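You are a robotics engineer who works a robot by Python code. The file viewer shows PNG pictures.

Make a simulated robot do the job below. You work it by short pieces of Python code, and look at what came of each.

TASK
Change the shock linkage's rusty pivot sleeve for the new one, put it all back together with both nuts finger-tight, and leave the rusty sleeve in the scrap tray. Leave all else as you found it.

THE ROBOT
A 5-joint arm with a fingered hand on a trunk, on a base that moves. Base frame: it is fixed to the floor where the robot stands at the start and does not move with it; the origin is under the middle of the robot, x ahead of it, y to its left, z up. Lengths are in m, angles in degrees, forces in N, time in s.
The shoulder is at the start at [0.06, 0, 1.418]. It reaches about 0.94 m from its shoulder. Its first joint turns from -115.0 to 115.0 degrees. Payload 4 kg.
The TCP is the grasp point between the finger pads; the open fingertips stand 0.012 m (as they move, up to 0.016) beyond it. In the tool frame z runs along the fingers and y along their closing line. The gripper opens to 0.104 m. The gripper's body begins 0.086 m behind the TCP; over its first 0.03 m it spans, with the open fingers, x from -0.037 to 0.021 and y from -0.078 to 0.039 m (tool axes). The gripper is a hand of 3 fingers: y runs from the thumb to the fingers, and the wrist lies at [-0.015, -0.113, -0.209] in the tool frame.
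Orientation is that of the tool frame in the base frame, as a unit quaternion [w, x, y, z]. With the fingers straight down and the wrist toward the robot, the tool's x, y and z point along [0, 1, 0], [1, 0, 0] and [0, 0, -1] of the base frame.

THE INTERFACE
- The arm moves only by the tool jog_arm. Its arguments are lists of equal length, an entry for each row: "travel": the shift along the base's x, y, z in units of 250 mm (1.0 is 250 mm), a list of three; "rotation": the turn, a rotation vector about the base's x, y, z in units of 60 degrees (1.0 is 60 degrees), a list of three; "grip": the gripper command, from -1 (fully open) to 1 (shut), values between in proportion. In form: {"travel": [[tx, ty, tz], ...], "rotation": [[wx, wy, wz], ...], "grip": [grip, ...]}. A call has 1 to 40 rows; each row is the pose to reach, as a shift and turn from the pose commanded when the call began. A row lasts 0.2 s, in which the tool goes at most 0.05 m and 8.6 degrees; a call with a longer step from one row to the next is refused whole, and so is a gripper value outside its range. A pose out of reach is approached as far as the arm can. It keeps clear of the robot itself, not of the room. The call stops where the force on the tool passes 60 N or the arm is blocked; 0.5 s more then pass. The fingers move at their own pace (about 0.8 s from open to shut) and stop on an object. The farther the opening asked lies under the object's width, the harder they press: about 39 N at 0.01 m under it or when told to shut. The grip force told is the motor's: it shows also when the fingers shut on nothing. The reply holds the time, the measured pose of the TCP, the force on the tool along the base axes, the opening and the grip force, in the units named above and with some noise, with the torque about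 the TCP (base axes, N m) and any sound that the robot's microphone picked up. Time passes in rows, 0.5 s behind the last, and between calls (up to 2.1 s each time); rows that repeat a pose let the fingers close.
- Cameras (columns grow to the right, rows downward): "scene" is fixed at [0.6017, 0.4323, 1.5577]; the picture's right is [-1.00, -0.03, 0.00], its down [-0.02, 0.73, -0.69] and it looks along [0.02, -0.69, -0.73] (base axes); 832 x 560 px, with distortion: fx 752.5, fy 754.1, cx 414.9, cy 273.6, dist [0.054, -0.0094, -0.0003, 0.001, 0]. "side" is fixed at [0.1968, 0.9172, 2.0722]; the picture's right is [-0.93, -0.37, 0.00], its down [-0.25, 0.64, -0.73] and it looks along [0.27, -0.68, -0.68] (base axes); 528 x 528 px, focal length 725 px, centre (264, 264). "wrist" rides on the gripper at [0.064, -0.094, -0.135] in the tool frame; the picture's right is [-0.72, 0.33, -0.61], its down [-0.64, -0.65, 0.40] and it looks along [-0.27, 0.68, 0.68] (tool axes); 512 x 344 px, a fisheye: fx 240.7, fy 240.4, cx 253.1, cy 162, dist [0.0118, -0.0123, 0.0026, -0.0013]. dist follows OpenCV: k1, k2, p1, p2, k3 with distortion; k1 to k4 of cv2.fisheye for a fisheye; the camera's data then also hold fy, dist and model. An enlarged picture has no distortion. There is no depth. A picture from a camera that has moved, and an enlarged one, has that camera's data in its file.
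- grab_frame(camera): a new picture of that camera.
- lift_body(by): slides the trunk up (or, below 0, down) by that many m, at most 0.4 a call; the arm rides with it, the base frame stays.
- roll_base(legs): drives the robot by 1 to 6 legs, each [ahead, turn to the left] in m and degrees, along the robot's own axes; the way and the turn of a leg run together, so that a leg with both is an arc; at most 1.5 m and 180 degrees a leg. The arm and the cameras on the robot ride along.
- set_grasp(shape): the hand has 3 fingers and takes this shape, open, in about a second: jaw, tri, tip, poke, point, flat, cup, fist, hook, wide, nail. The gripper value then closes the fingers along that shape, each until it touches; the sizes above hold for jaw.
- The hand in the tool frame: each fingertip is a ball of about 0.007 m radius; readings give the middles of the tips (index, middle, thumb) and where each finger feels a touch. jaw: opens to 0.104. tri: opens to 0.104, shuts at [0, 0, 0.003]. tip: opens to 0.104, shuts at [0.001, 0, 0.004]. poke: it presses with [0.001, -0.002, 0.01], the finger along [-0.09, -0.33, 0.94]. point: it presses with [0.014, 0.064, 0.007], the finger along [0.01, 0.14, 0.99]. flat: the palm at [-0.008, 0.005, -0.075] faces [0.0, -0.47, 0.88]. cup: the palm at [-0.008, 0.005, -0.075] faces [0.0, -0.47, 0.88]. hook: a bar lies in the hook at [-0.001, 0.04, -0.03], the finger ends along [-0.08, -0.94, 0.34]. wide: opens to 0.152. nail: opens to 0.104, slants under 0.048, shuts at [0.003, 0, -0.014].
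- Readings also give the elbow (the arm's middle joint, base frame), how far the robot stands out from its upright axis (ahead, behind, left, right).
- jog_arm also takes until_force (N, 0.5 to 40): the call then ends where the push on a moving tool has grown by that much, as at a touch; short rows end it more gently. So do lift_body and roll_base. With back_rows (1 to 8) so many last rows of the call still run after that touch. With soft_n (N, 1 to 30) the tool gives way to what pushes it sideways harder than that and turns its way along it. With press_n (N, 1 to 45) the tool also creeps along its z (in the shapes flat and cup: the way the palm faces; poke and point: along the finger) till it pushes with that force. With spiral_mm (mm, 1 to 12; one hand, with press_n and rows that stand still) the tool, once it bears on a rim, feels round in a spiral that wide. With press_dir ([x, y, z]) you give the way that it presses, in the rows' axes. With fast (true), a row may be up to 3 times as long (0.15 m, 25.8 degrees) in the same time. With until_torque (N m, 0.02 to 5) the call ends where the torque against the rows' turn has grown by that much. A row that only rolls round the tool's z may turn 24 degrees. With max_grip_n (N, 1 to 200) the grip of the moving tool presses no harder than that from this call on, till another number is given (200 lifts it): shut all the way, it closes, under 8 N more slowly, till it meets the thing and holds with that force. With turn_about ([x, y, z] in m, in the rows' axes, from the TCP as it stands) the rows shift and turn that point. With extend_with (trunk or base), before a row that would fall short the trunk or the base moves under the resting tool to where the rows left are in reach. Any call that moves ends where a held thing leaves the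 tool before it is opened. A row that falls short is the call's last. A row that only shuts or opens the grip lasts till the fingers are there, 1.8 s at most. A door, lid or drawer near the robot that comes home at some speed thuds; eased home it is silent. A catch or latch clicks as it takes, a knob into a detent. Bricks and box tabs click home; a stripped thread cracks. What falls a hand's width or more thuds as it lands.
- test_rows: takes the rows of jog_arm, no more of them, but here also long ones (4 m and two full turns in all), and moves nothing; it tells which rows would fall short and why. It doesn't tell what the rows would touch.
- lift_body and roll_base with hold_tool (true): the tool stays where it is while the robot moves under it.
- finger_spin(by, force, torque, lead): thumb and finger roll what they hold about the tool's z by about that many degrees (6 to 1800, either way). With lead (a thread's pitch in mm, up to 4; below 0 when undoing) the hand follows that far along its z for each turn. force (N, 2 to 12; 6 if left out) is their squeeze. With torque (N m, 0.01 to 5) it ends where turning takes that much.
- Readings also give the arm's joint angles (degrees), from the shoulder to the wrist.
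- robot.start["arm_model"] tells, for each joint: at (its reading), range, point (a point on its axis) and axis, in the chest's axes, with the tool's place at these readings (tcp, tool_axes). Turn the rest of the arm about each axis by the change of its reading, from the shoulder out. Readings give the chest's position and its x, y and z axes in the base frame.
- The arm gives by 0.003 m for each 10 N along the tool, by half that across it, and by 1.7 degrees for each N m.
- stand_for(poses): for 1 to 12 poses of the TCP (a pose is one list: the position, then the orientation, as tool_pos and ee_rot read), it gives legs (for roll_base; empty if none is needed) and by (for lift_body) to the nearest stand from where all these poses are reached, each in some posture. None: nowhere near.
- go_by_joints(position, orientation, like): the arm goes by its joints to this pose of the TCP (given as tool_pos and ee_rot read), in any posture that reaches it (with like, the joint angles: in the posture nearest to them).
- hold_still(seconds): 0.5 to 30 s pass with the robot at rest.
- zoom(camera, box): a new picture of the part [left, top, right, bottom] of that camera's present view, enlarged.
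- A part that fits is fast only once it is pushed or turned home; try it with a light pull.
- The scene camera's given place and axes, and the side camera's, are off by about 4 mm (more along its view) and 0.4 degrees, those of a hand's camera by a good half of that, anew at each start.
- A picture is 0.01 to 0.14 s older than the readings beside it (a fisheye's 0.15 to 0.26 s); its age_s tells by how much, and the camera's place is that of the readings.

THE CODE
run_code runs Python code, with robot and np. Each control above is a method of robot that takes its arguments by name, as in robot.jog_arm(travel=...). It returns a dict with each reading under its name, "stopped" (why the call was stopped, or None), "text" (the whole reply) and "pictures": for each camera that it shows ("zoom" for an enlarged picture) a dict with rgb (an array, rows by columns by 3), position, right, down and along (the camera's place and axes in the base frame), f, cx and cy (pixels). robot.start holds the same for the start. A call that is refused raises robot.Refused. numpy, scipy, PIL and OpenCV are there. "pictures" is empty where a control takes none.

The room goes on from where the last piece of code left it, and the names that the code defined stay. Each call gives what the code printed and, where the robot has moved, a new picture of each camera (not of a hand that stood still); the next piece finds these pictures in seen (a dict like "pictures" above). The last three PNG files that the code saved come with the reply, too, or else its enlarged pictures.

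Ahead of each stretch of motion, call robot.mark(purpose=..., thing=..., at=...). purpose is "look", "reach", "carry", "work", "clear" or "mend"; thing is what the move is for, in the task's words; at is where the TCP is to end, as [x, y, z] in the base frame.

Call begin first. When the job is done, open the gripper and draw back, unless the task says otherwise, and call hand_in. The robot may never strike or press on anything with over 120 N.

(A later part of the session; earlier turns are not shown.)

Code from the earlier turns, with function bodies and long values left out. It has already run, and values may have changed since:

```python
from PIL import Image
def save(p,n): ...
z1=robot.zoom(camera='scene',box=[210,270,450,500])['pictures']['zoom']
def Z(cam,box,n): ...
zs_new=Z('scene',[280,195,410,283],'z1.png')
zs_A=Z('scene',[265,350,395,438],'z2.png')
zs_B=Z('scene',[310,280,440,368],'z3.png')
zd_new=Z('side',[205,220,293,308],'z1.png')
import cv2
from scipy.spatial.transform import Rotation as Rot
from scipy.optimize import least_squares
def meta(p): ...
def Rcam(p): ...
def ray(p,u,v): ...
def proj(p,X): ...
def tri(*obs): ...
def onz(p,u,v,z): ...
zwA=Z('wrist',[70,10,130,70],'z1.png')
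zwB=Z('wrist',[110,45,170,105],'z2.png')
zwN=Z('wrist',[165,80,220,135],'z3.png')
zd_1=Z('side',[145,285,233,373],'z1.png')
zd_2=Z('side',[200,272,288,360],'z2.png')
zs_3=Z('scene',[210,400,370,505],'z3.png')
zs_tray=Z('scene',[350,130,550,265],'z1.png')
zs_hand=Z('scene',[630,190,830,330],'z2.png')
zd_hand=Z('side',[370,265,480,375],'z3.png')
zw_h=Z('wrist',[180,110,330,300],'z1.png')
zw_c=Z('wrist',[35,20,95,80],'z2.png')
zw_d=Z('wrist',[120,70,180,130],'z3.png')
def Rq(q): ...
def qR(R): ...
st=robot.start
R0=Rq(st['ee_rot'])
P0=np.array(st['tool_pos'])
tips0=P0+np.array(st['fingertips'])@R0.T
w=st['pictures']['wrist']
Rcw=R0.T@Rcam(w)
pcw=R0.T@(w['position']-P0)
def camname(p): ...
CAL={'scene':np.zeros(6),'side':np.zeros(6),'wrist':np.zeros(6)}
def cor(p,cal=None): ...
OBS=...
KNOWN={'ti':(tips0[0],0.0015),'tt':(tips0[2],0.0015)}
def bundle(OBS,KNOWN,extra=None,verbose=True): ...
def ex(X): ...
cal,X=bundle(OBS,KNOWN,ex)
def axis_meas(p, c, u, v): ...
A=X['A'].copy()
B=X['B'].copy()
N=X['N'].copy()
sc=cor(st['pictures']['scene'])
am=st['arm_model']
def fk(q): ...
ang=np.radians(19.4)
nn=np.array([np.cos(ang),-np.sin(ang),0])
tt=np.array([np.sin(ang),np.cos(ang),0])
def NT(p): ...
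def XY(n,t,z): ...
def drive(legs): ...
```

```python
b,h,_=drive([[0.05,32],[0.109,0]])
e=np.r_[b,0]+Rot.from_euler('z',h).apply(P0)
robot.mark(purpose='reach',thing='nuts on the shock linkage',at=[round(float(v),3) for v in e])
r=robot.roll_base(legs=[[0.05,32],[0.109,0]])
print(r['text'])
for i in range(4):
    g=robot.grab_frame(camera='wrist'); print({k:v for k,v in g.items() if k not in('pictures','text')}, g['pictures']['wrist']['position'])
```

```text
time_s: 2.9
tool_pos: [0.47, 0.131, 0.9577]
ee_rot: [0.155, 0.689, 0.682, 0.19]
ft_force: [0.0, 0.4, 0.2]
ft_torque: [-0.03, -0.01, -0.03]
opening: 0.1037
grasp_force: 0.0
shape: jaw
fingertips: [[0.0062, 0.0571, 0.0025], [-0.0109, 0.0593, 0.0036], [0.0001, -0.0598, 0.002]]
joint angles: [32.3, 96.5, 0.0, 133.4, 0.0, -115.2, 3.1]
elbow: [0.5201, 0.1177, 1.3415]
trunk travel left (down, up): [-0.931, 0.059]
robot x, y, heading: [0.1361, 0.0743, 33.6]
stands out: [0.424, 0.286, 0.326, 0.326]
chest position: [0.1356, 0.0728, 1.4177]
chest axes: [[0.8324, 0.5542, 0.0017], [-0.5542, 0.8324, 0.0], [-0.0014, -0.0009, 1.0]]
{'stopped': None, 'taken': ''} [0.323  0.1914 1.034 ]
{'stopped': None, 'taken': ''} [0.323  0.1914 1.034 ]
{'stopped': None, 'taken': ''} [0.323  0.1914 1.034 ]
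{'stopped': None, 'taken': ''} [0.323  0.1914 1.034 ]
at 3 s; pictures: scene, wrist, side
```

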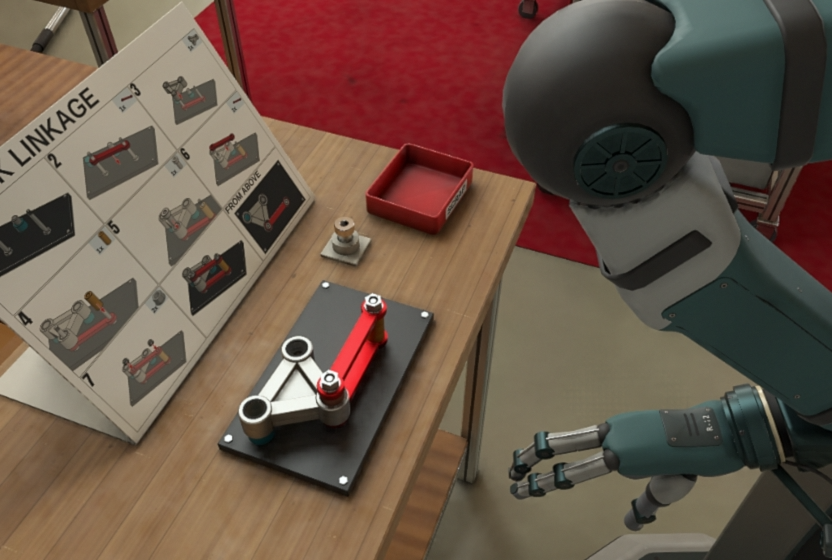

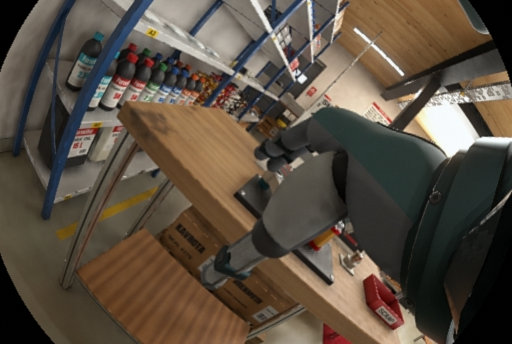

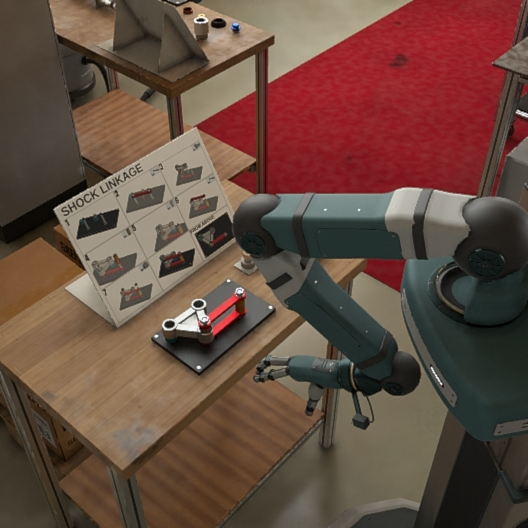

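```python
from scipy.interpolate import CubicSpline, PchipInterpolator
LOG=[]
def shoulder(r):
    return (np.array(r['chest position'])+np.array(r['chest axes']).T@np.array([.06,0,0]))[:2]
S=shoulder(r); print(S,NT(S))
WR=np.array([-.015,-.113,-.209])
RD=np.array([[0,1,0],[1,0,0],[0,0,-1.]]).T
AX=np.array([0,.6018,.7986])
def Rtool(p,pitch=0,roll=0):
    Rl=Rot.from_euler('y',-pitch,degrees=True).as_matrix()@RD@Rot.from_rotvec(AX*np.radians(roll)).as_matrix()
    lat=(Rl@(-WR))[1]; d=np.array(p[:2])-S
    psi=np.arctan2(d[1],d[0])-np.arcsin(lat/np.linalg.norm(d))
    return Rot.from_euler('z',psi).as_matrix()@Rl
print(np.degrees(Rot.from_matrix(Rtool(r['tool_pos'],28.3,3.1)@Rq(r['ee_rot']).T).as_rotvec()))
def G(w): return float(np.clip(1-2*w/0.104,-1,1))
class C: pass
cur=C(); cur.p=np.array(r['tool_pos']); cur.R=Rq(r['ee_rot']); cur.pitch=28.3; cur.roll=3.1; cur.g=-1.
def brief(r):
    LOG.append({k:v for k,v in r.items() if k!='pictures'})
    R=Rq(r['ee_rot']); e=np.degrees(Rot.from_matrix(R@Rtool(r['tool_pos']).T).as_rotvec())
    skip=('joint angles','elbow','trunk travel','robot x','stands out','chest','at ','ee_rot')
    print(' | '.join(l for l in r['text'].split('\n') if not l.startswith(skip)),'| tilt',e.round(2),'| cmd',cur.p)
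def rows_from(ps,Rs,gs):
    return dict(travel=[((p-cur.p)/.25).tolist() for p in ps],rotation=[(np.degrees(Rot.from_matrix(R@cur.R.T).as_rotvec())/60).tolist() for R in Rs],grip=[float(g) for g in gs])
def plan(way,step=0.035,g=None,gspan=(0,1),pitch=0,roll=0,n=None,ease=True,rspan=(0,1)):
    W=np.array([cur.p]+[np.array(w,float) for w in way]); L=np.r_[0,np.cumsum(np.linalg.norm(np.diff(W,axis=0),axis=1)+1e-9)]
    f=PchipInterpolator(L/L[-1],W); uu=np.linspace(0,1,400); D=f(uu); s=np.r_[0,np.cumsum(np.linalg.norm(np.diff(D,axis=0),axis=1))]
    if n is None: n=max(2,int(np.ceil(s[-1]/step*(1.4 if ease else 1))))
    tau=np.arange(1,n+1)/n; e=(0.2*tau+0.8*(3*tau**2-2*tau**3)) if ease else tau
    ps=f(np.interp(e*s[-1],s,uu)) if s[-1]>1e-7 else np.tile(W[-1],(n,1))
    g=cur.g if g is None else g
    k=np.clip((e-rspan[0])/(rspan[1]-rspan[0]),0,1)
    Rs=[Rtool(p,cur.pitch+(pitch-cur.pitch)*a,cur.roll+(roll-cur.roll)*a) for p,a in zip(ps,k)]
    gs=cur.g+(g-cur.g)*np.clip((tau-gspan[0])/(gspan[1]-gspan[0]),0,1)
    return ps,Rs,gs,pitch,roll
def run(pl,**kw):
    ps,Rs,gs,pitch,roll=pl
    r=robot.jog_arm(**rows_from(ps,Rs,gs),**kw)
    cur.pitch=pitch;cur.roll=roll;cur.g=float(gs[-1])
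    if r['stopped'] or 'press_n' in kw or 'soft_n' in kw:
        cur.p=np.array(r['tool_pos']);cur.R=Rtool(cur.p,pitch,roll)
    else: cur.p=np.array(ps[-1]);cur.R=Rs[-1]
    brief(r); return r
def mark(purpose,thing,at): robot.mark(purpose=purpose,thing=thing,at=[round(float(v),4) for v in at])
hA=np.array([A[0],A[1],0.985])
pl=plan([[0.58,0.07,1.015],[0.675,0.012,1.01],hA],step=0.04,g=G(0.036),gspan=(0.2,0.9),rspan=(0,0.85))
t=robot.test_rows(**rows_from(*pl[:3])); print(t['text'])
mark('reach','nut on the rocker pivot',hA)
r=robot.set_grasp(shape='tip'); brief(r)
r=run(pl); print(r['joint angles'],r['chest position'])
```

```text
[0.1855 0.1061] [0.1398 0.1617]
[-0.0729 -0.0154  0.18  ]
every row is in reach
fingertips at the last pose, as now bent (base frame): [[0.76, -0.008, 0.98], [0.757, -0.025, 0.979], [0.645, 0.013, 0.981]]
time_s: 3.8 | tool_pos: [0.4715, 0.1328, 0.956] | ft_force: [-0.1, -0.1, 0.5] | ft_torque: [-0.01, -0.01, 0.01] | opening: 0.1029 | grasp_force: 0.0 | shape: tip | fingertips: [[0.0014, 0.0582, 0.0028], [-0.0091, -0.0043, -0.0421], [0.0001, -0.0598, 0.002]] | tilt [  3.44 -28.18  -2.71] | cmd [0.47   0.131  0.9577]
time_s: 6.5 | tool_pos: [0.7019, -0.0031, 0.9839] | ft_force: [0.0, -0.1, 0.6] | ft_torque: [0.0, -0.01, -0.03] | opening: 0.0328 | grasp_force: 0.1 | shape: tip | fingertips: [[0.0008, 0.0185, 0.0025], [-0.0095, -0.0044, -0.0489], [0.0016, -0.0203, 0.0019]] | joints allow a turn about the tool's z of: [0.0, 0.0] | tilt [-0.03  0.41  0.08] | cmd [ 0.6997 -0.0013  0.985 ]
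[47.5, 63.1, 0.0, 107.7, 0.0, -27.5, -0.3] [0.1389, 0.0747, 1.4178]
at 6 s; pictures: scene, wrist, side
```

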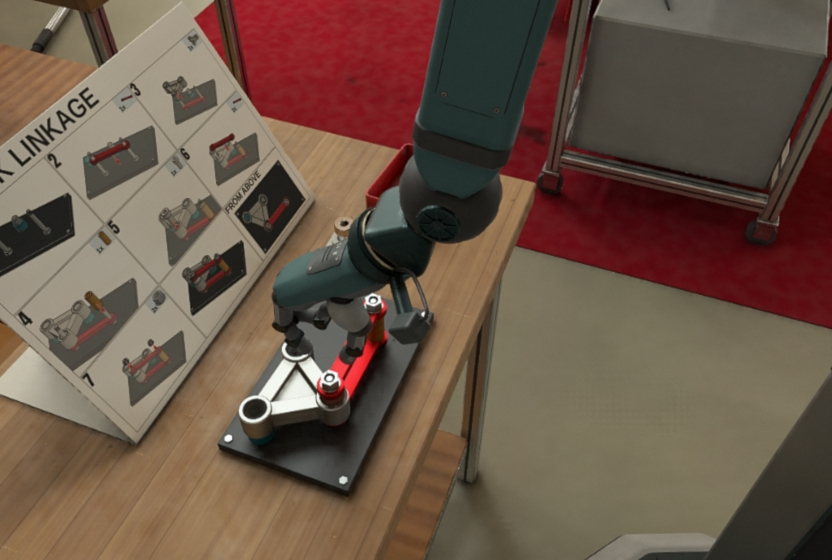

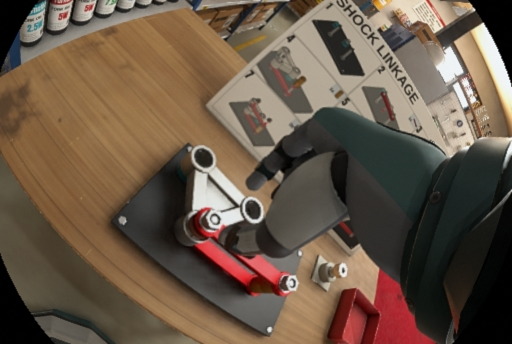

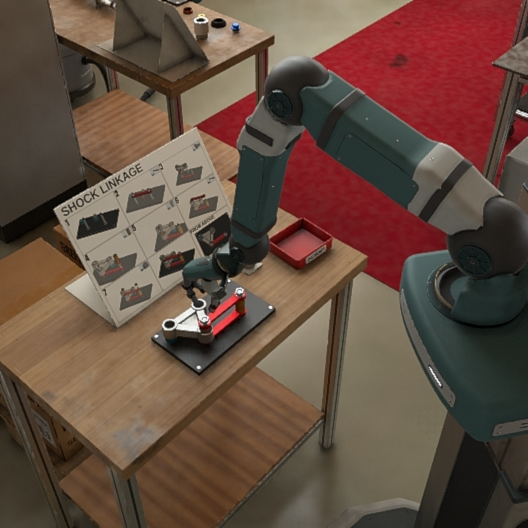

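```python
r_hA=r
w2a=Z('wrist',[170,150,280,260],'z1.png')
w2b=Z('wrist',[250,245,355,344],'z2.png')
s2h=Z('scene',[255,290,415,410],'z3.png')
print(meta(w2a))
tp=np.array(r['tool_pos'])+np.array(r['fingertips'])@Rq(r['ee_rot']).T
print(proj(cor(w2a),np.vstack([A,tp,X['r1']])),proj(cor(w2b),np.vstack([B,N,X['b2'],X['b1']])),proj(cor(s2h),tp))
```

```text
{'position': array([0.625 , 0.0825, 1.1188]), 'right': array([ 0.1518, -0.7755,  0.6128]), 'down': array([-0.7883, -0.4691, -0.3983]), 'along': array([ 0.5964, -0.4226, -0.6824]), 'f': 1019.9, 'cx': 389.8, 'cy': 52.8, 'age_s': 0.212}
[[222.969  305.5546]
 [383.7253 164.6094]
 [604.2399 207.1805]
 [304.2413 335.0454]
 [176.9814  36.1394]] [[180.2961 155.6547]
 [366.3701 117.412 ]
 [102.5031 371.2237]
 [199.8651  37.4509]] [[275.655  269.2211]
 [375.1901  90.3719]
 [454.2709 309.8094]]
at 6 s; pictures: z1.png, z2.png, z3.png
```

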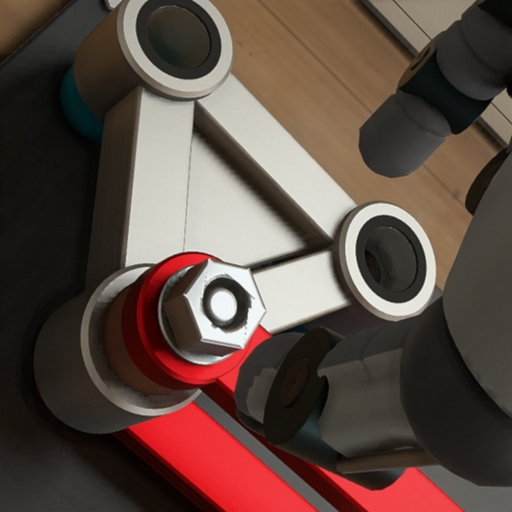

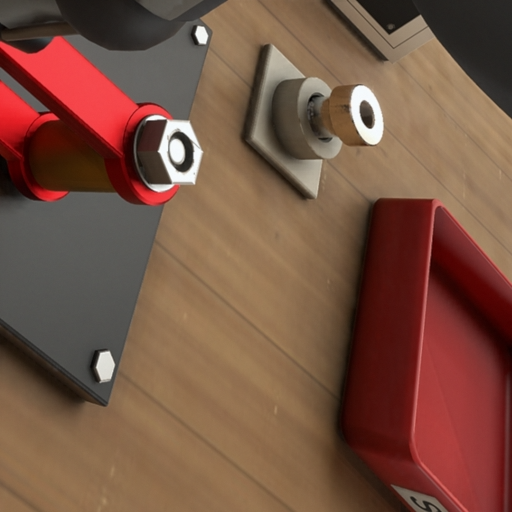

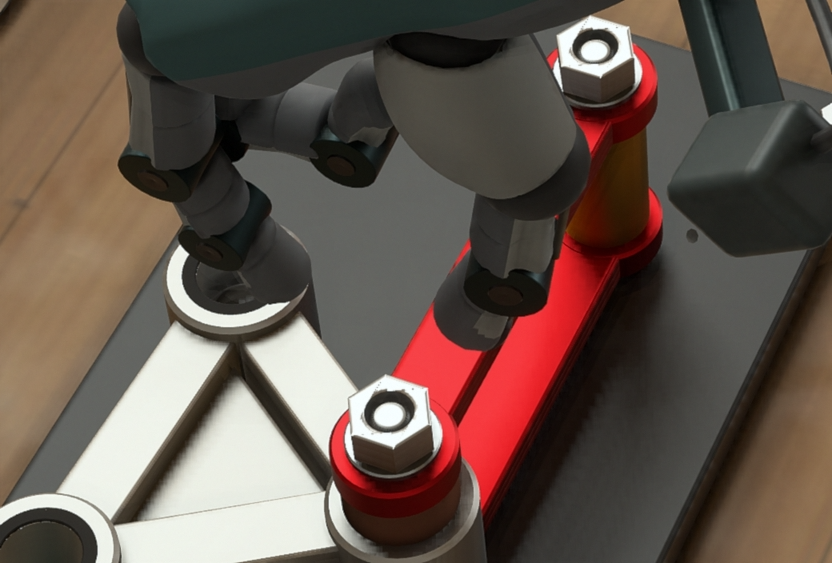

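```python
Rr=Rq(r['ee_rot']); print(Rr.T@(w2a['position']-np.array(r['tool_pos'])), Rr.T@Rcam(w2a))
print(meta(seen['wrist']))
pf,Rf=fk(r['joint angles']); Rch=np.array(r['chest axes']).T; print(np.array(r['chest position'])+Rch@pf, r['chest axes'], r['robot x, y, heading'])
for L in LOG: print(L['chest position'],L['robot x, y, heading'],L['elbow'])
w2c=Z('wrist',[100,130,230,240],'z1.png')
```

```text
[ 0.065  -0.0957 -0.1344] [[-0.7201 -0.6391 -0.2703]
 [ 0.3243 -0.6544  0.6832]
 [-0.6134  0.4042  0.6783]]
{'position': array([0.625 , 0.0825, 1.1188]), 'right': array([ 0.1518, -0.7755,  0.6128]), 'down': array([-0.7883, -0.4691, -0.3983]), 'along': array([ 0.5964, -0.4226, -0.6824]), 'f': 240.7, 'cx': 253.1, 'cy': 162.0, 'fy': 240.4, 'dist': array([ 0.0118, -0.0123,  0.0026, -0.0013]), 'model': 'fisheye', 'age_s': 0.212}
[ 0.7026 -0.0027  0.9842] [[0.8318, 0.5551, 0.0001], [-0.5551, 0.8318, 0.0], [0.0, -0.0001, 1.0]] [0.1361, 0.0743, 33.6]
[0.1387, 0.0747, 1.4178] [0.1361, 0.0743, 33.6] [0.5234, 0.1184, 1.3429]
[0.1389, 0.0747, 1.4178] [0.1361, 0.0743, 33.6] [0.4964, 0.03, 1.5361]
at 6 s; pictures: z1.png
```

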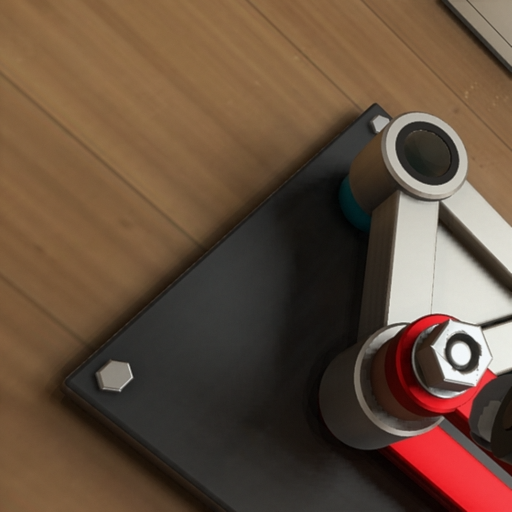

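```python
S=shoulder(r); print(S,NT(S))
MP=np.array([0.0647,-0.0953,-0.135])
Rtx=np.array(am['tool_axes']).T; MR=Rtx.T@Rcam(st['pictures']['wrist']); U,_,Vt=np.linalg.svd(MR); MR=U@Vt
def pose_w(p=None):
    if p is None: p=robot.grab_frame(camera='wrist')['pictures']['wrist']
    R=Rcam(p)@MR.T; U,_,Vt=np.linalg.svd(R); R=U@Vt
    return np.array(p['position'])-R@MP,R
pw,Rw=pose_w(w2a); print(pw,np.degrees(Rot.from_matrix(Rw@Rtool(pw).T).as_rotvec()))
OBS+=[('A',w2a,227,302.5,1.5),('B',w2b,181,152.5,1.5),('N',w2b,367,114.5,1.5),('b1',w2b,202,35.5,1.5),('b2',w2b,106,365.5,1.5),
('b3',w2c,115,375.5,1.5),('b4',w2c,381,124,2),('r1',w2a,180,39,2),('r1',w2c,427,154,2),('r2',w2a,390,258,2),('r2',zd_1,321,117,2),('r2',z1,335,191,2),
('s1',w2b,270,44,3),('s2',w2b,246,139,3),('s3',w2b,316,198,3)]
OBS=[o for o in OBS if o[0] not in('ti','tt')]
def ex(X):
    return [(X['A'][2]-X['B'][2])/.0002,(X['r1'][2]-X['r2'][2])/.0002]+[(X[b][2]-X['b1'][2])/.0001 for b in('b2','b3','b4')]+[(X[b][2]-X['s1'][2])/.0003 for b in('s2','s3')]
cal,X=bundle(OBS,{},ex)
print(np.linalg.norm(X['A']-X['B']),np.degrees(np.arctan2(*(X['A']-X['B'])[:2])))
```

```text
[0.1888 0.108 ] [0.1422 0.1646]
[ 0.7016 -0.0028  0.9833] [-0.0131  0.383   0.2644]
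scene [-0.0005  0.0023  0.0024 -0.     -0.0007 -0.    ]
side [ 0.0001 -0.001   0.0049  0.0003 -0.0046 -0.0058]
wrist [ 0.0007  0.0001 -0.0022 -0.0022  0.002  -0.0004]
A [ 0.7019 -0.0034  0.9388] [0.0012 0.0018 0.0015]
B [ 0.6658 -0.1074  0.9388] [0.0013 0.002  0.0015]
N [ 0.7166 -0.2737  0.8961] [0.0016 0.0023 0.0016]
b1 [ 0.7344 -0.1969  0.8627] [0.0015 0.0022 0.0015]
b2 [ 0.6099 -0.1531  0.8627] [0.0013 0.0021 0.0015]
b3 [0.6863 0.0663 0.8627] [0.0011 0.0018 0.0015]
b4 [0.8108 0.0225 0.8627] [0.0012 0.0018 0.0015]
r1 [0.7782 0.0134 0.9054] [0.0013 0.0019 0.0019]
r2 [ 0.7468 -0.0641  0.9055] [0.0014 0.0021 0.0019]
s1 [ 0.7489 -0.2589  0.8535] [0.0016 0.0024 0.0016]
s2 [ 0.7005 -0.2417  0.8535] [0.0016 0.0024 0.0016]
s3 [ 0.6844 -0.2901  0.8535] [0.0016 0.0025 0.0016]
tc [ 0.4568 -0.4144  0.8521] [0.0018 0.0036 0.0023]
big [('s2', 'side', array([-0.9,  1.6]))]
0.11012284963900287 19.17635386908576
at 6 s; pictures: none, as the robot has not moved
```

```python
CAL.update(cal); A=X['A'].copy();B=X['B'].copy();N=X['N'].copy()
def circ(c,r,z=None,n=48,R=None):
    a=np.linspace(0,2*np.pi,n); c=np.array(c,float).copy()
    if z is not None: c[2]=z
    D=np.c_[np.cos(a),np.sin(a),0*a]*r
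    return c+(D if R is None else D@R.T)
def ball(p,c,r=.007):
    d=c-cor(p)['position'];d/=np.linalg.norm(d);u=np.cross(d,[0,0,1.]);u/=np.linalg.norm(u);v=np.cross(d,u)
    return circ(c,r,R=np.array([u,v,d]).T)
def overlay(p,curves,name,k=2,crop=None,gamma=1.0):
    im=p['rgb']
    if gamma!=1: im=(255*(im/255.)**gamma).astype(np.uint8)
    im=cv2.resize(im,None,fx=k,fy=k,interpolation=cv2.INTER_CUBIC); q=cor(p)
    cols=[(0,255,0),(0,255,255),(255,255,0),(255,0,255),(0,128,255)]
    for i,c in enumerate(curves):
        uv=(np.atleast_2d(proj(q,c))+.5)*k-.5
        if len(uv)==1: cv2.drawMarker(im,tuple(int(round(v)) for v in uv[0]),cols[i%5],cv2.MARKER_CROSS,12,1)
        else: cv2.polylines(im,[np.round(uv*16).astype(np.int32)],False,cols[i%5],1,cv2.LINE_AA,4)
    if crop: im=im[crop[1]*k:crop[3]*k,crop[0]*k:crop[2]*k]
    Image.fromarray(im).save(name)
tp=pw+np.array(r['fingertips'])@Rw.T
overlay(w2a,[ball(w2a,tp[0]),ball(w2a,tp[2]),circ(A,.0095),circ(A,.0135,0.927)],'z1.png',gamma=.6)
overlay(s2h,[ball(s2h,tp[0]),ball(s2h,tp[2]),circ(A,.0095),circ(A,.0135,0.927),cor(w2a)['position']],'z2.png',crop=(150,150,720,500),gamma=.6)
t0=pose_w(st['pictures']['wrist']); tp0=t0[0]+np.array(st['fingertips'])@t0[1].T
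overlay(zs_hand,[ball(zs_hand,t) for t in tp0],'z3.png',k=1,gamma=.6)
```

```text
at 6 s; pictures: z1.png, z2.png, z3.png
```

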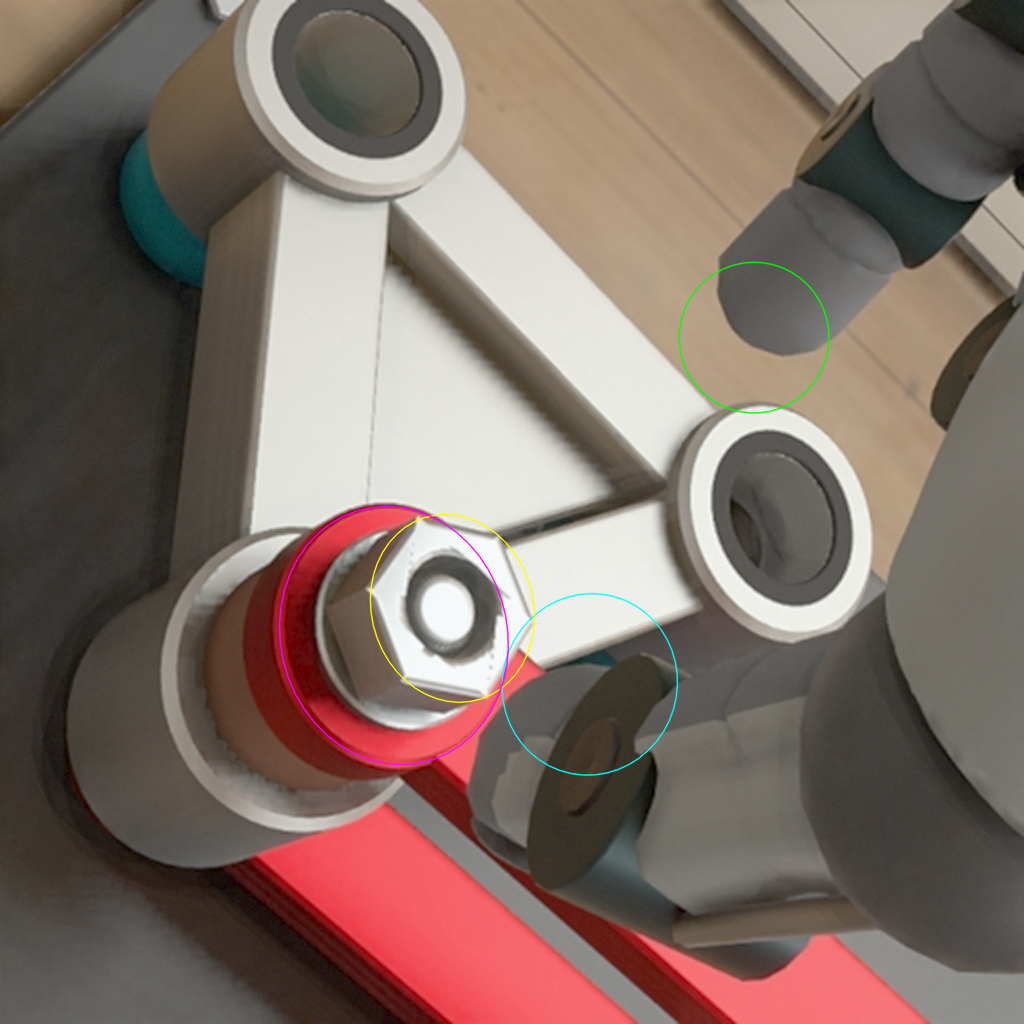

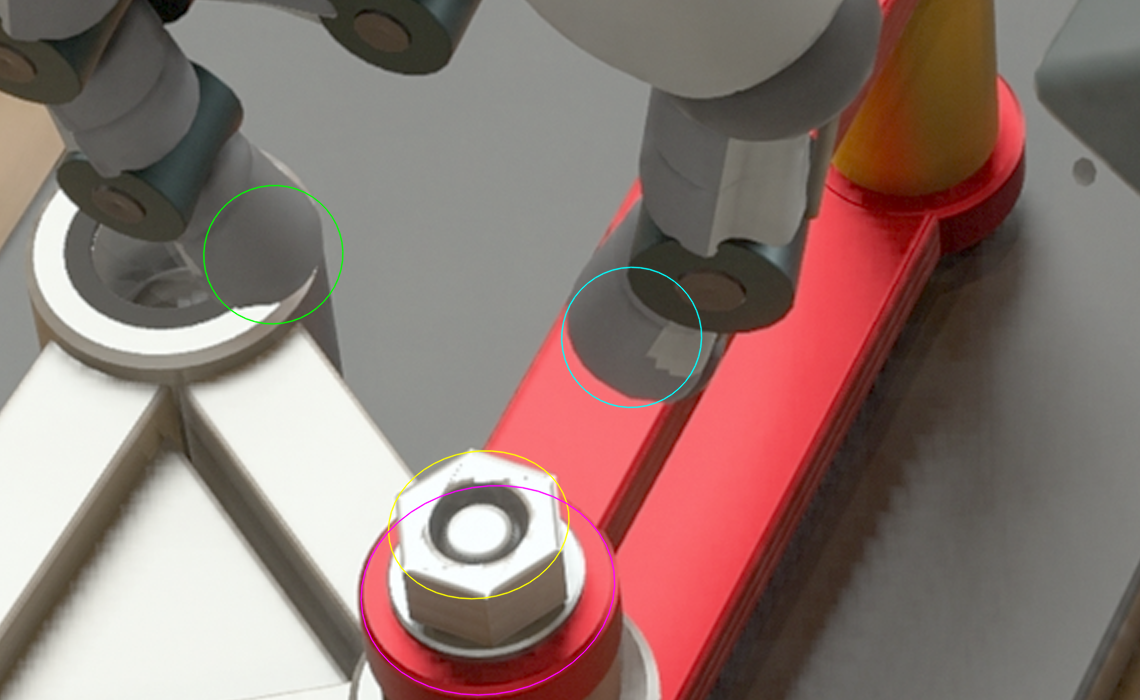

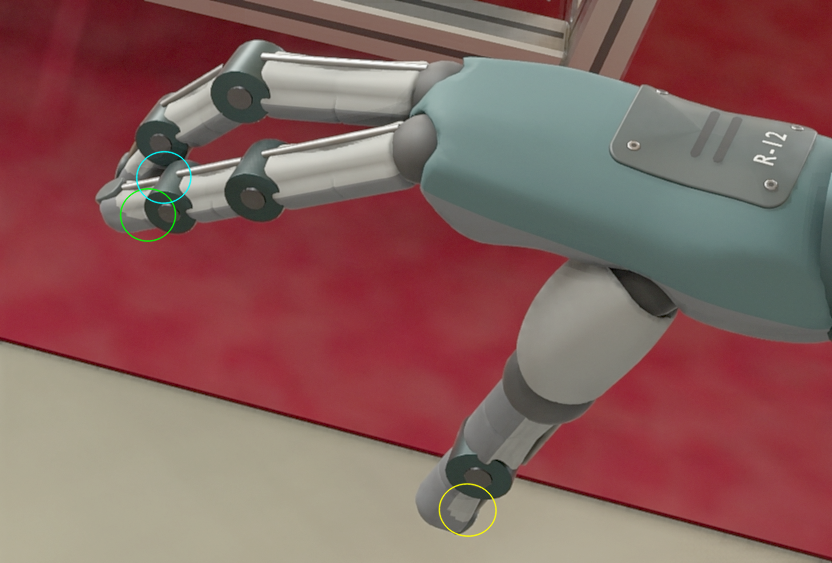

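```python
r=robot.hold_still(seconds=0.5); brief(r); print(r['joint angles'],r['elbow'])
w2a=Z('wrist',[170,150,280,260],'z1.png')
s2h=Z('scene',[255,290,415,410],'z3.png')
pw,Rw=pose_w(w2a); print(pw,np.degrees(Rot.from_matrix(Rw@Rtool(pw).T).as_rotvec()))
tp=pw+np.array(r['fingertips'])@Rw.T
overlay(w2a,[ball(w2a,tp[0]),ball(w2a,tp[2]),circ(A,.0095),circ(A,.0135,0.927)],'z1.png',gamma=.6)
overlay(s2h,[ball(s2h,tp[0]),ball(s2h,tp[2]),circ(A,.0095),circ(A,.0135,0.927),cor(w2a)['position']],'z3.png',crop=(150,150,720,500),gamma=.6)
```

```text
time_s: 7.0 | tool_pos: [0.7021, -0.003, 0.9836] | ft_force: [-0.1, -0.5, 0.4] | mean force: [0.37, -0.03, -0.02] | ft_torque: [0.02, -0.03, -0.03] | opening: 0.0345 | grasp_force: 0.0 | shape: tip | fingertips: [[0.0002, 0.0242, 0.0043], [-0.009, -0.0038, -0.0469], [-0.0002, -0.0272, 0.0035]] | tilt [-0.12  0.34  0.19] | cmd [ 0.6997 -0.0013  0.985 ]
[47.5, 63.2, 0.0, 107.7, 0.0, -27.6, -0.3] [0.4964, 0.03, 1.5361]
[ 0.7017 -0.0027  0.983 ] [-0.032   0.3205  0.2633]
at 7 s; pictures: scene, wrist, side, z1.png, z3.png
```

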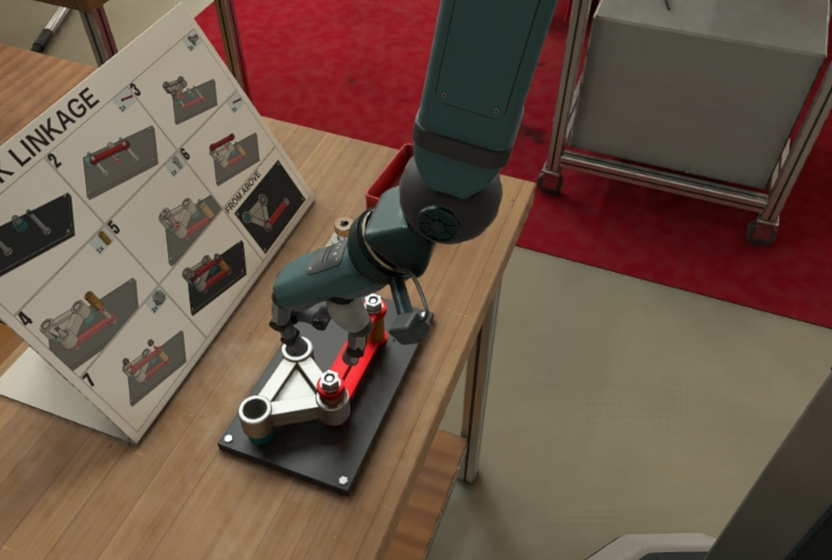

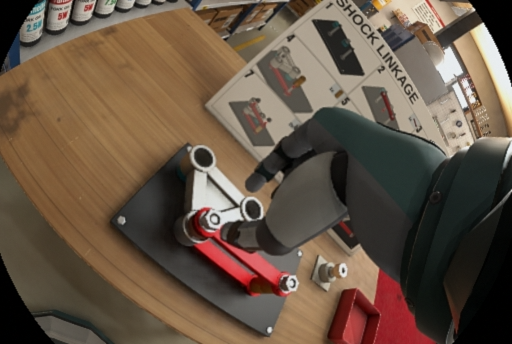

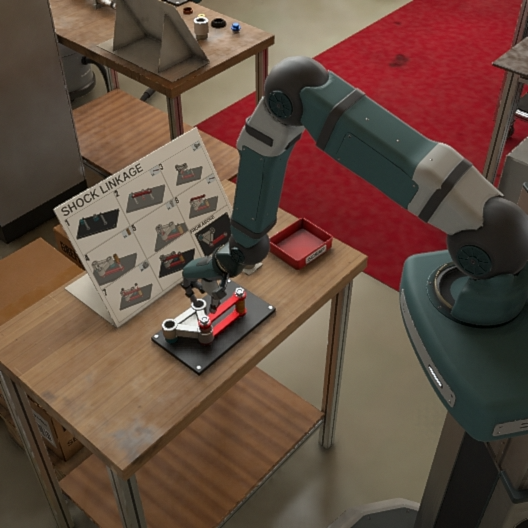

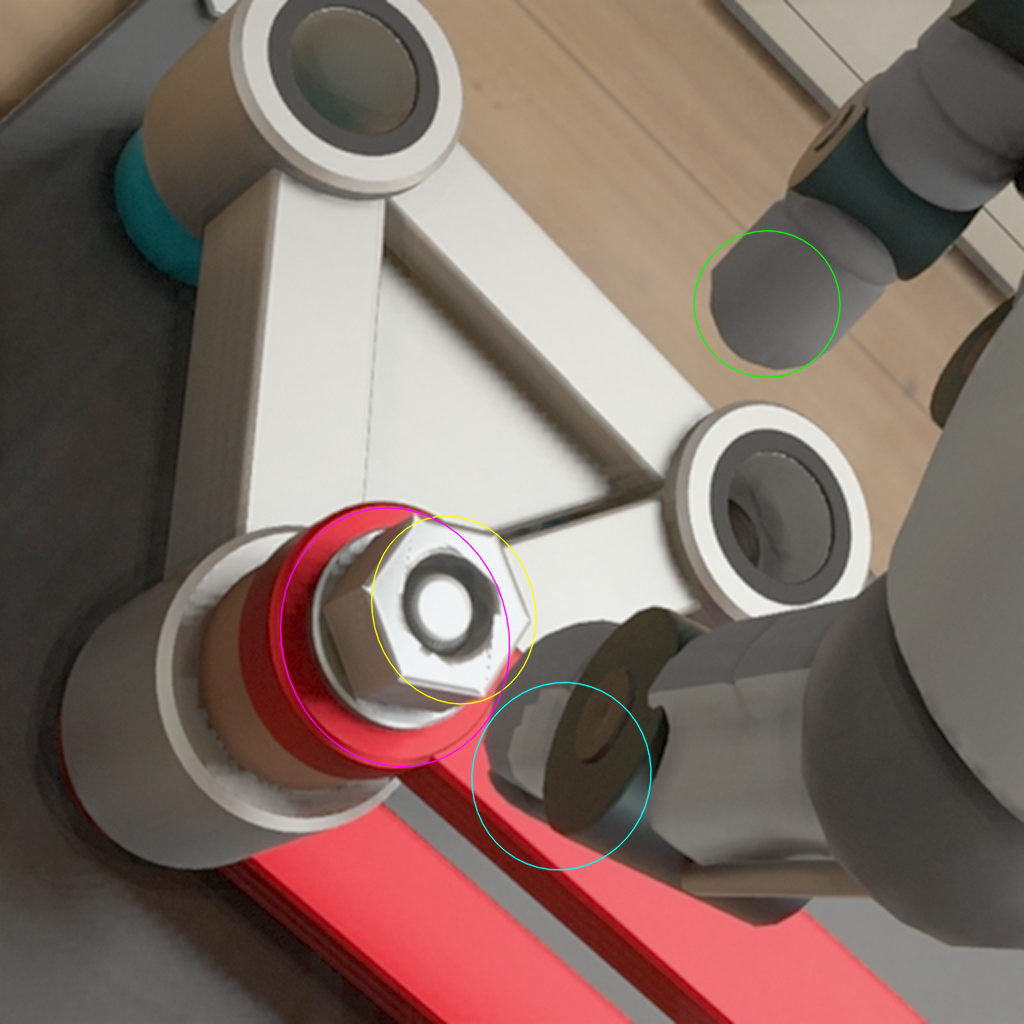

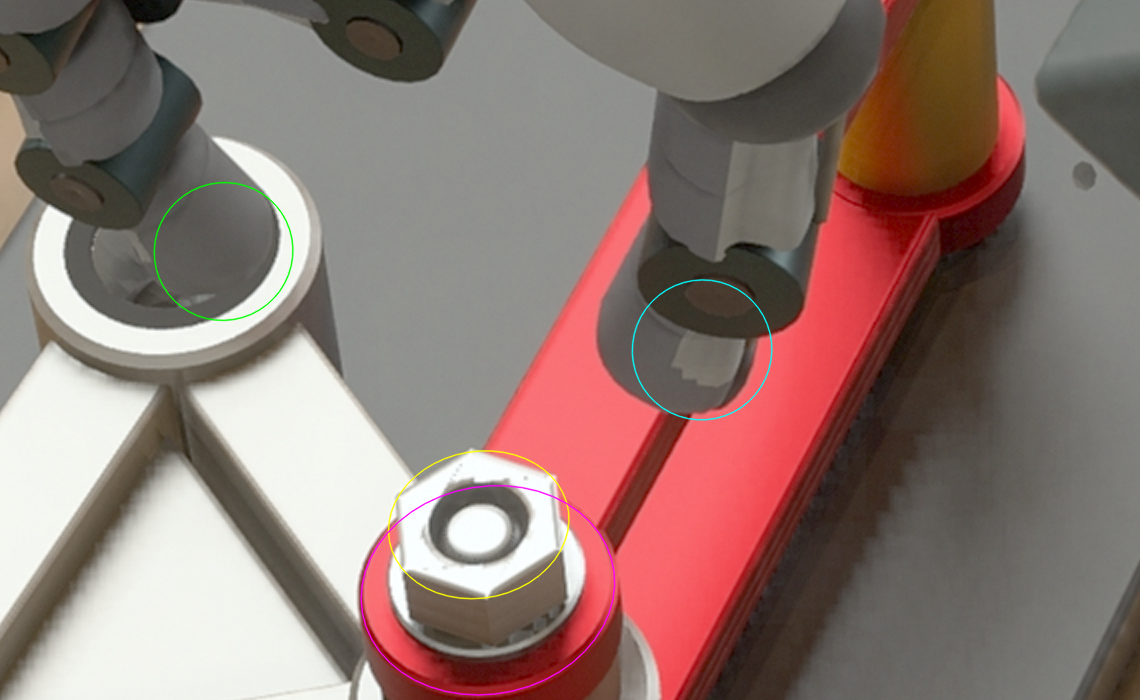

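```python
cur.p=np.array([0.7019,-0.0029,0.9834]); cur.R=Rw
gA=np.array([0.7016,-0.0030,0.9396])
mark('reach','nut on the rocker pivot',gA)
r=run(plan([gA],step=0.012,g=G(0.028),gspan=(0,0.5)),until_force=4)
print(pose_w()[0])
w3=Z('wrist',[180,165,280,265],'z1.png')
s3=Z('scene',[265,335,395,423],'z2.png')
```

```text
time_s: 9.3 | tool_pos: [0.7026, -0.0006, 0.9378] | ft_force: [-0.4, -0.2, 0.5] | ft_torque: [-0.01, 0.01, 0.0] | opening: 0.0304 | grasp_force: 0.0 | shape: tip | fingertips: [[-0.0005, 0.0208, 0.0043], [-0.009, -0.0038, -0.0469], [-0.0005, -0.0219, 0.0038]] | joints allow a turn about the tool's z of: [0.0, 0.0] | tilt [ 0.07 -0.09 -0.07] | cmd [ 0.7016 -0.003   0.9396]
[ 0.7033 -0.002   0.9362]
at 9 s; pictures: scene, wrist, side, z1.png, z2.png
```

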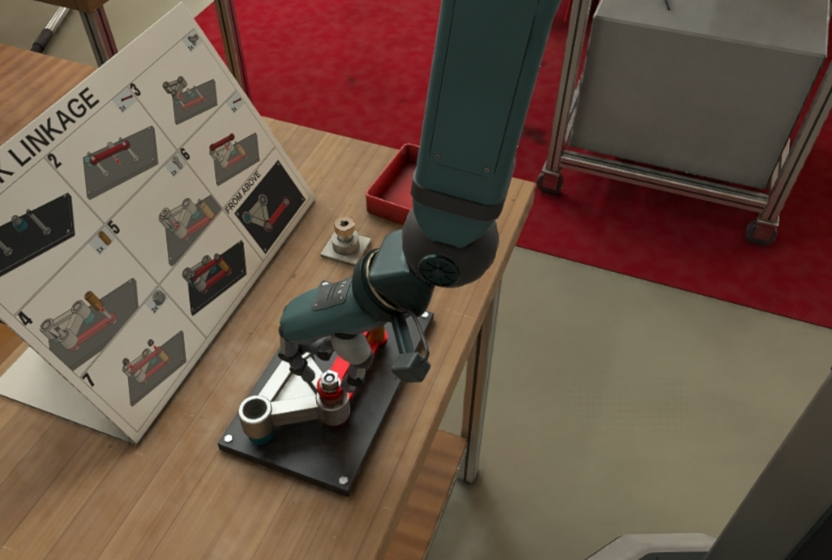

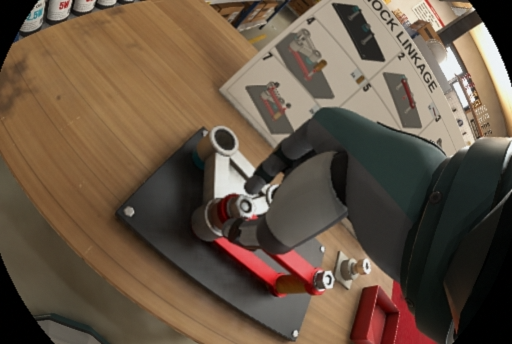

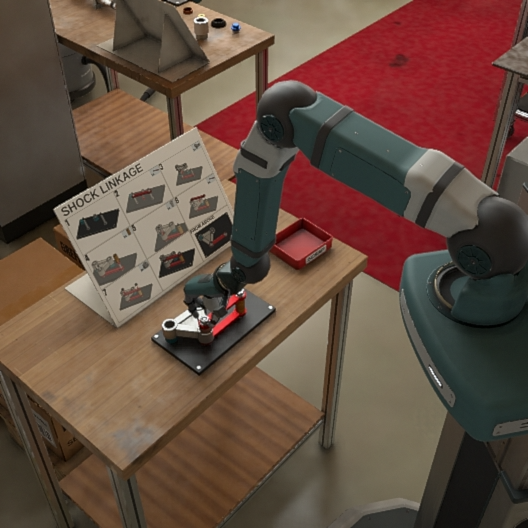

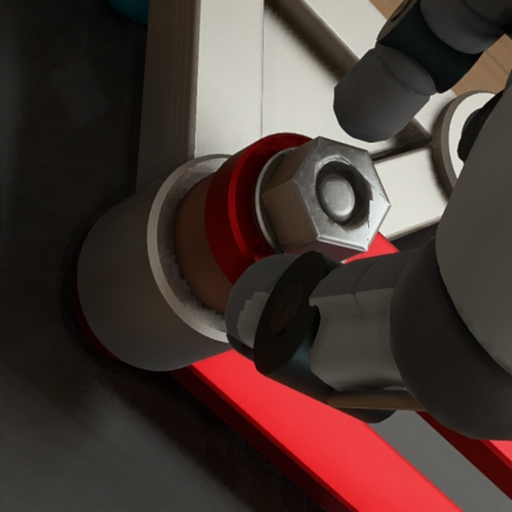

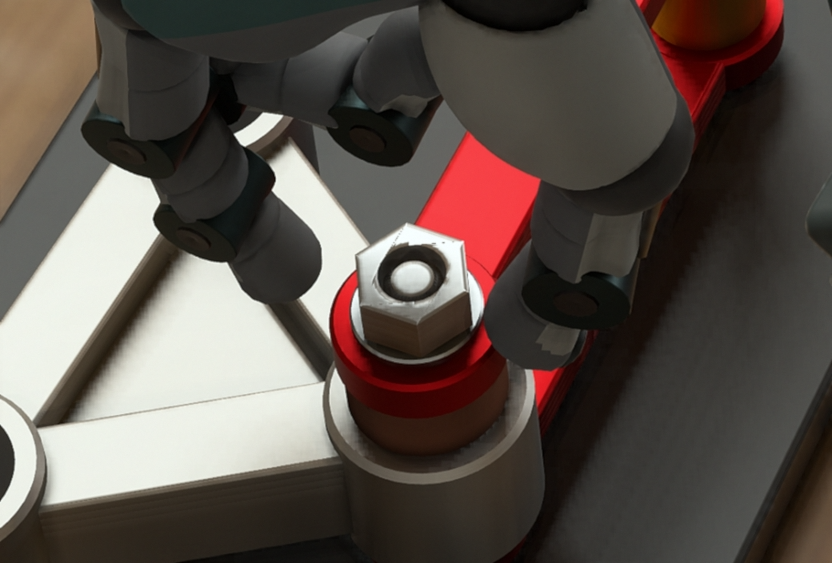

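```python
w3b=Z('wrist',[110,115,250,230],'z1.png')
w3c=Z('wrist',[275,240,380,344],'z2.png')
print(r['joint angles'],r['elbow'],r['chest position'])
pf,Rf=fk(r['joint angles']); print(np.array(r['chest position'])+np.array(r['chest axes']).T@pf)
print(proj(cor(w3),A),proj(cor(w3b),[A,X['r1'],X['b3']]),proj(cor(w3c),[B,N,X['b2'],X['b1']]))
```

```text
[47.3, 70.7, 0.0, 102.6, 0.0, -30.5, -0.1] [0.5095, 0.0314, 1.4942] [0.1391, 0.0746, 1.4178]
[ 0.703  -0.0008  0.938 ]
[350.5663 202.1994] [[504.8987 361.4671]
 [437.5161 151.2816]
 [ 92.0849 393.4096]] [[213.8893 156.4793]
 [345.7841 118.6097]
 [116.2013 377.9907]
 [182.0289  41.1152]]
at 9 s; pictures: z1.png, z2.png
```

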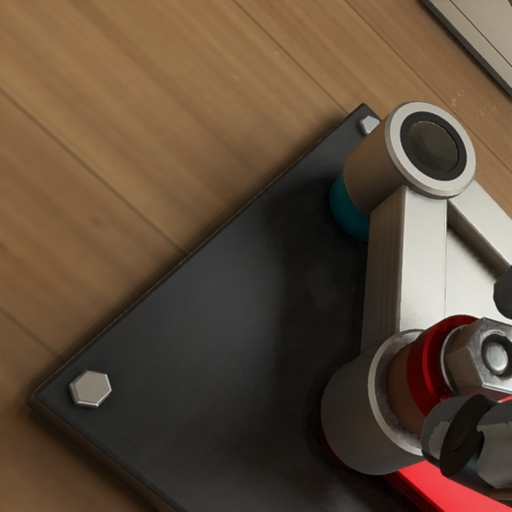

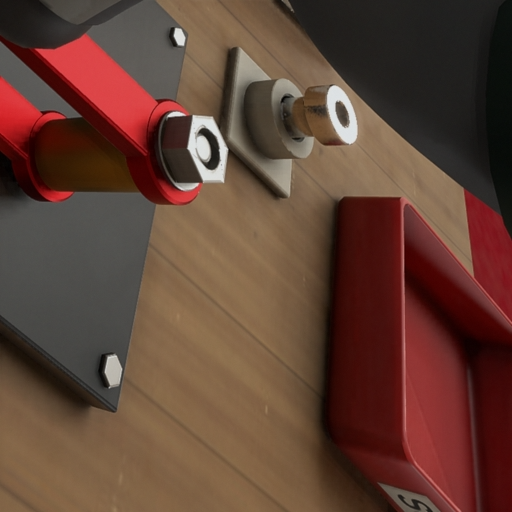

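```python
def setpose(p,P,R):
    q=dict(p); q['position']=P+R@MP; q['right'],q['down'],q['along']=(R@MR).T; return q
def pnp(obs,P0_,R0_,XX=None):
    XX=X if XX is None else XX
    def res(x):
        P=P0_+x[:3];R=Rot.from_rotvec(x[3:]).as_matrix()@R0_
        return np.concatenate([proj(cor(setpose(p,P,R)),XX[n])-[u,v] for n,p,u,v in obs]+[x[3:]/0.006])
    s=least_squares(res,np.zeros(6),x_scale=1e-3); P=P0_+s.x[:3];R=Rot.from_rotvec(s.x[3:]).as_matrix()@R0_
    print('pnp',P,np.degrees(Rot.from_matrix(R@Rtool(P).T).as_rotvec()).round(2),'res',s.fun[:-3].round(1)); return P,R
o3=[('A',w3,342.3,194.5),('r1',w3b,432,147),('b3',w3b,92,388),('b4',w3b,370.5,125),('B',w3c,208,149),('N',w3c,343,114),('b2',w3c,113,370),('b1',w3c,180,37)]
P3,R3=pnp(o3,np.array(r['tool_pos']),Rq(r['ee_rot']))
print('nut top in tool',R3.T@(A-P3))
tp=P3+np.array(r['fingertips'])@R3.T
overlay(s3,[ball(s3,tp[0]),ball(s3,tp[2]),circ(A,.0095),circ(A,.0135,0.927)],'z2.png',crop=(150,150,720,450),gamma=.6)
```

```text
pnp [ 0.7018 -0.003   0.9376] [ 0.12 -0.14  0.22] res [-0.4 -0.8  1.7  1.1 -1.3  0.5  1.1  0.3  0.2  0.2  0.  -0.6 -0.2 -0.1 -0.4 -0.5]
nut top in tool [-0.0004  0.0002 -0.0012]
at 9 s; pictures: z2.png
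```

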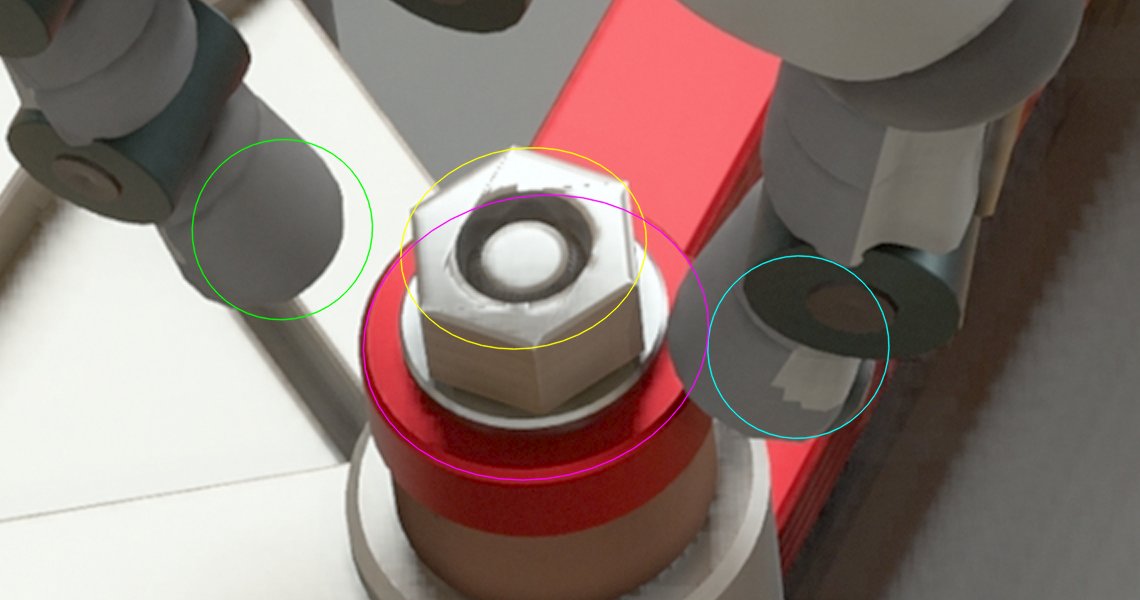

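```python
cur.p=np.array([0.7026,-0.0025,0.9378]); cur.R=Rtool(cur.p)
gA=np.array([0.7016,-0.0025,0.9396])
mark('work','nut on the rocker pivot',gA)
r=run(plan([gA],n=2,g=G(0.024),ease=False))
r=robot.finger_spin(by=-360,force=8,lead=-1.5); brief(r)
w4=Z('wrist',[180,165,280,265],'z1.png')
s4=Z('scene',[265,335,395,423],'z2.png')
```

```text
time_s: 10.2 | tool_pos: [0.7013, 0.0007, 0.9405] | ft_force: [-0.3, -0.4, -0.7] | ft_torque: [0.01, -0.02, -0.01] | opening: 0.0218 | grasp_force: 0.0 | shape: tip | fingertips: [[0.0006, 0.015, 0.0026], [-0.009, -0.0043, -0.0479], [0.0001, -0.0162, 0.0021]] | touch: [[0.0, 0.0104, 0.0032], -, [0.0021, -0.0104, 0.0024]] | joints allow a turn about the tool's z of: [0.0, 0.0] | tilt [-0.09 -0.07 -0.18] | cmd [ 0.7016 -0.0025  0.9396]
time_s: 13.0 | tool_pos: [0.7015, 0.0008, 0.9405] | ft_force: [-0.4, 0.4, 0.1] | mean force: [-0.73, 0.01, -0.06] | ft_torque: [0.0, -0.02, 0.02] | opening: 0.0173 | grasp_force: 3.5 | shape: tip | fingertips: [[0.0001, 0.0157, 0.0041], [-0.0085, -0.0037, -0.055], [-0.001, -0.0158, 0.0035]] | touch: [[0.0001, 0.0094, 0.0036], -, [0.0023, -0.0099, 0.0028]] | fingers rolled: 0.0 | strokes: 0 | stopped: the wrist has no room to roll | tilt [-0.09 -0.07 -0.03] | cmd [ 0.7016 -0.0025  0.9396]
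at 13 s; pictures: scene, wrist, side, z1.png, z2.png
```

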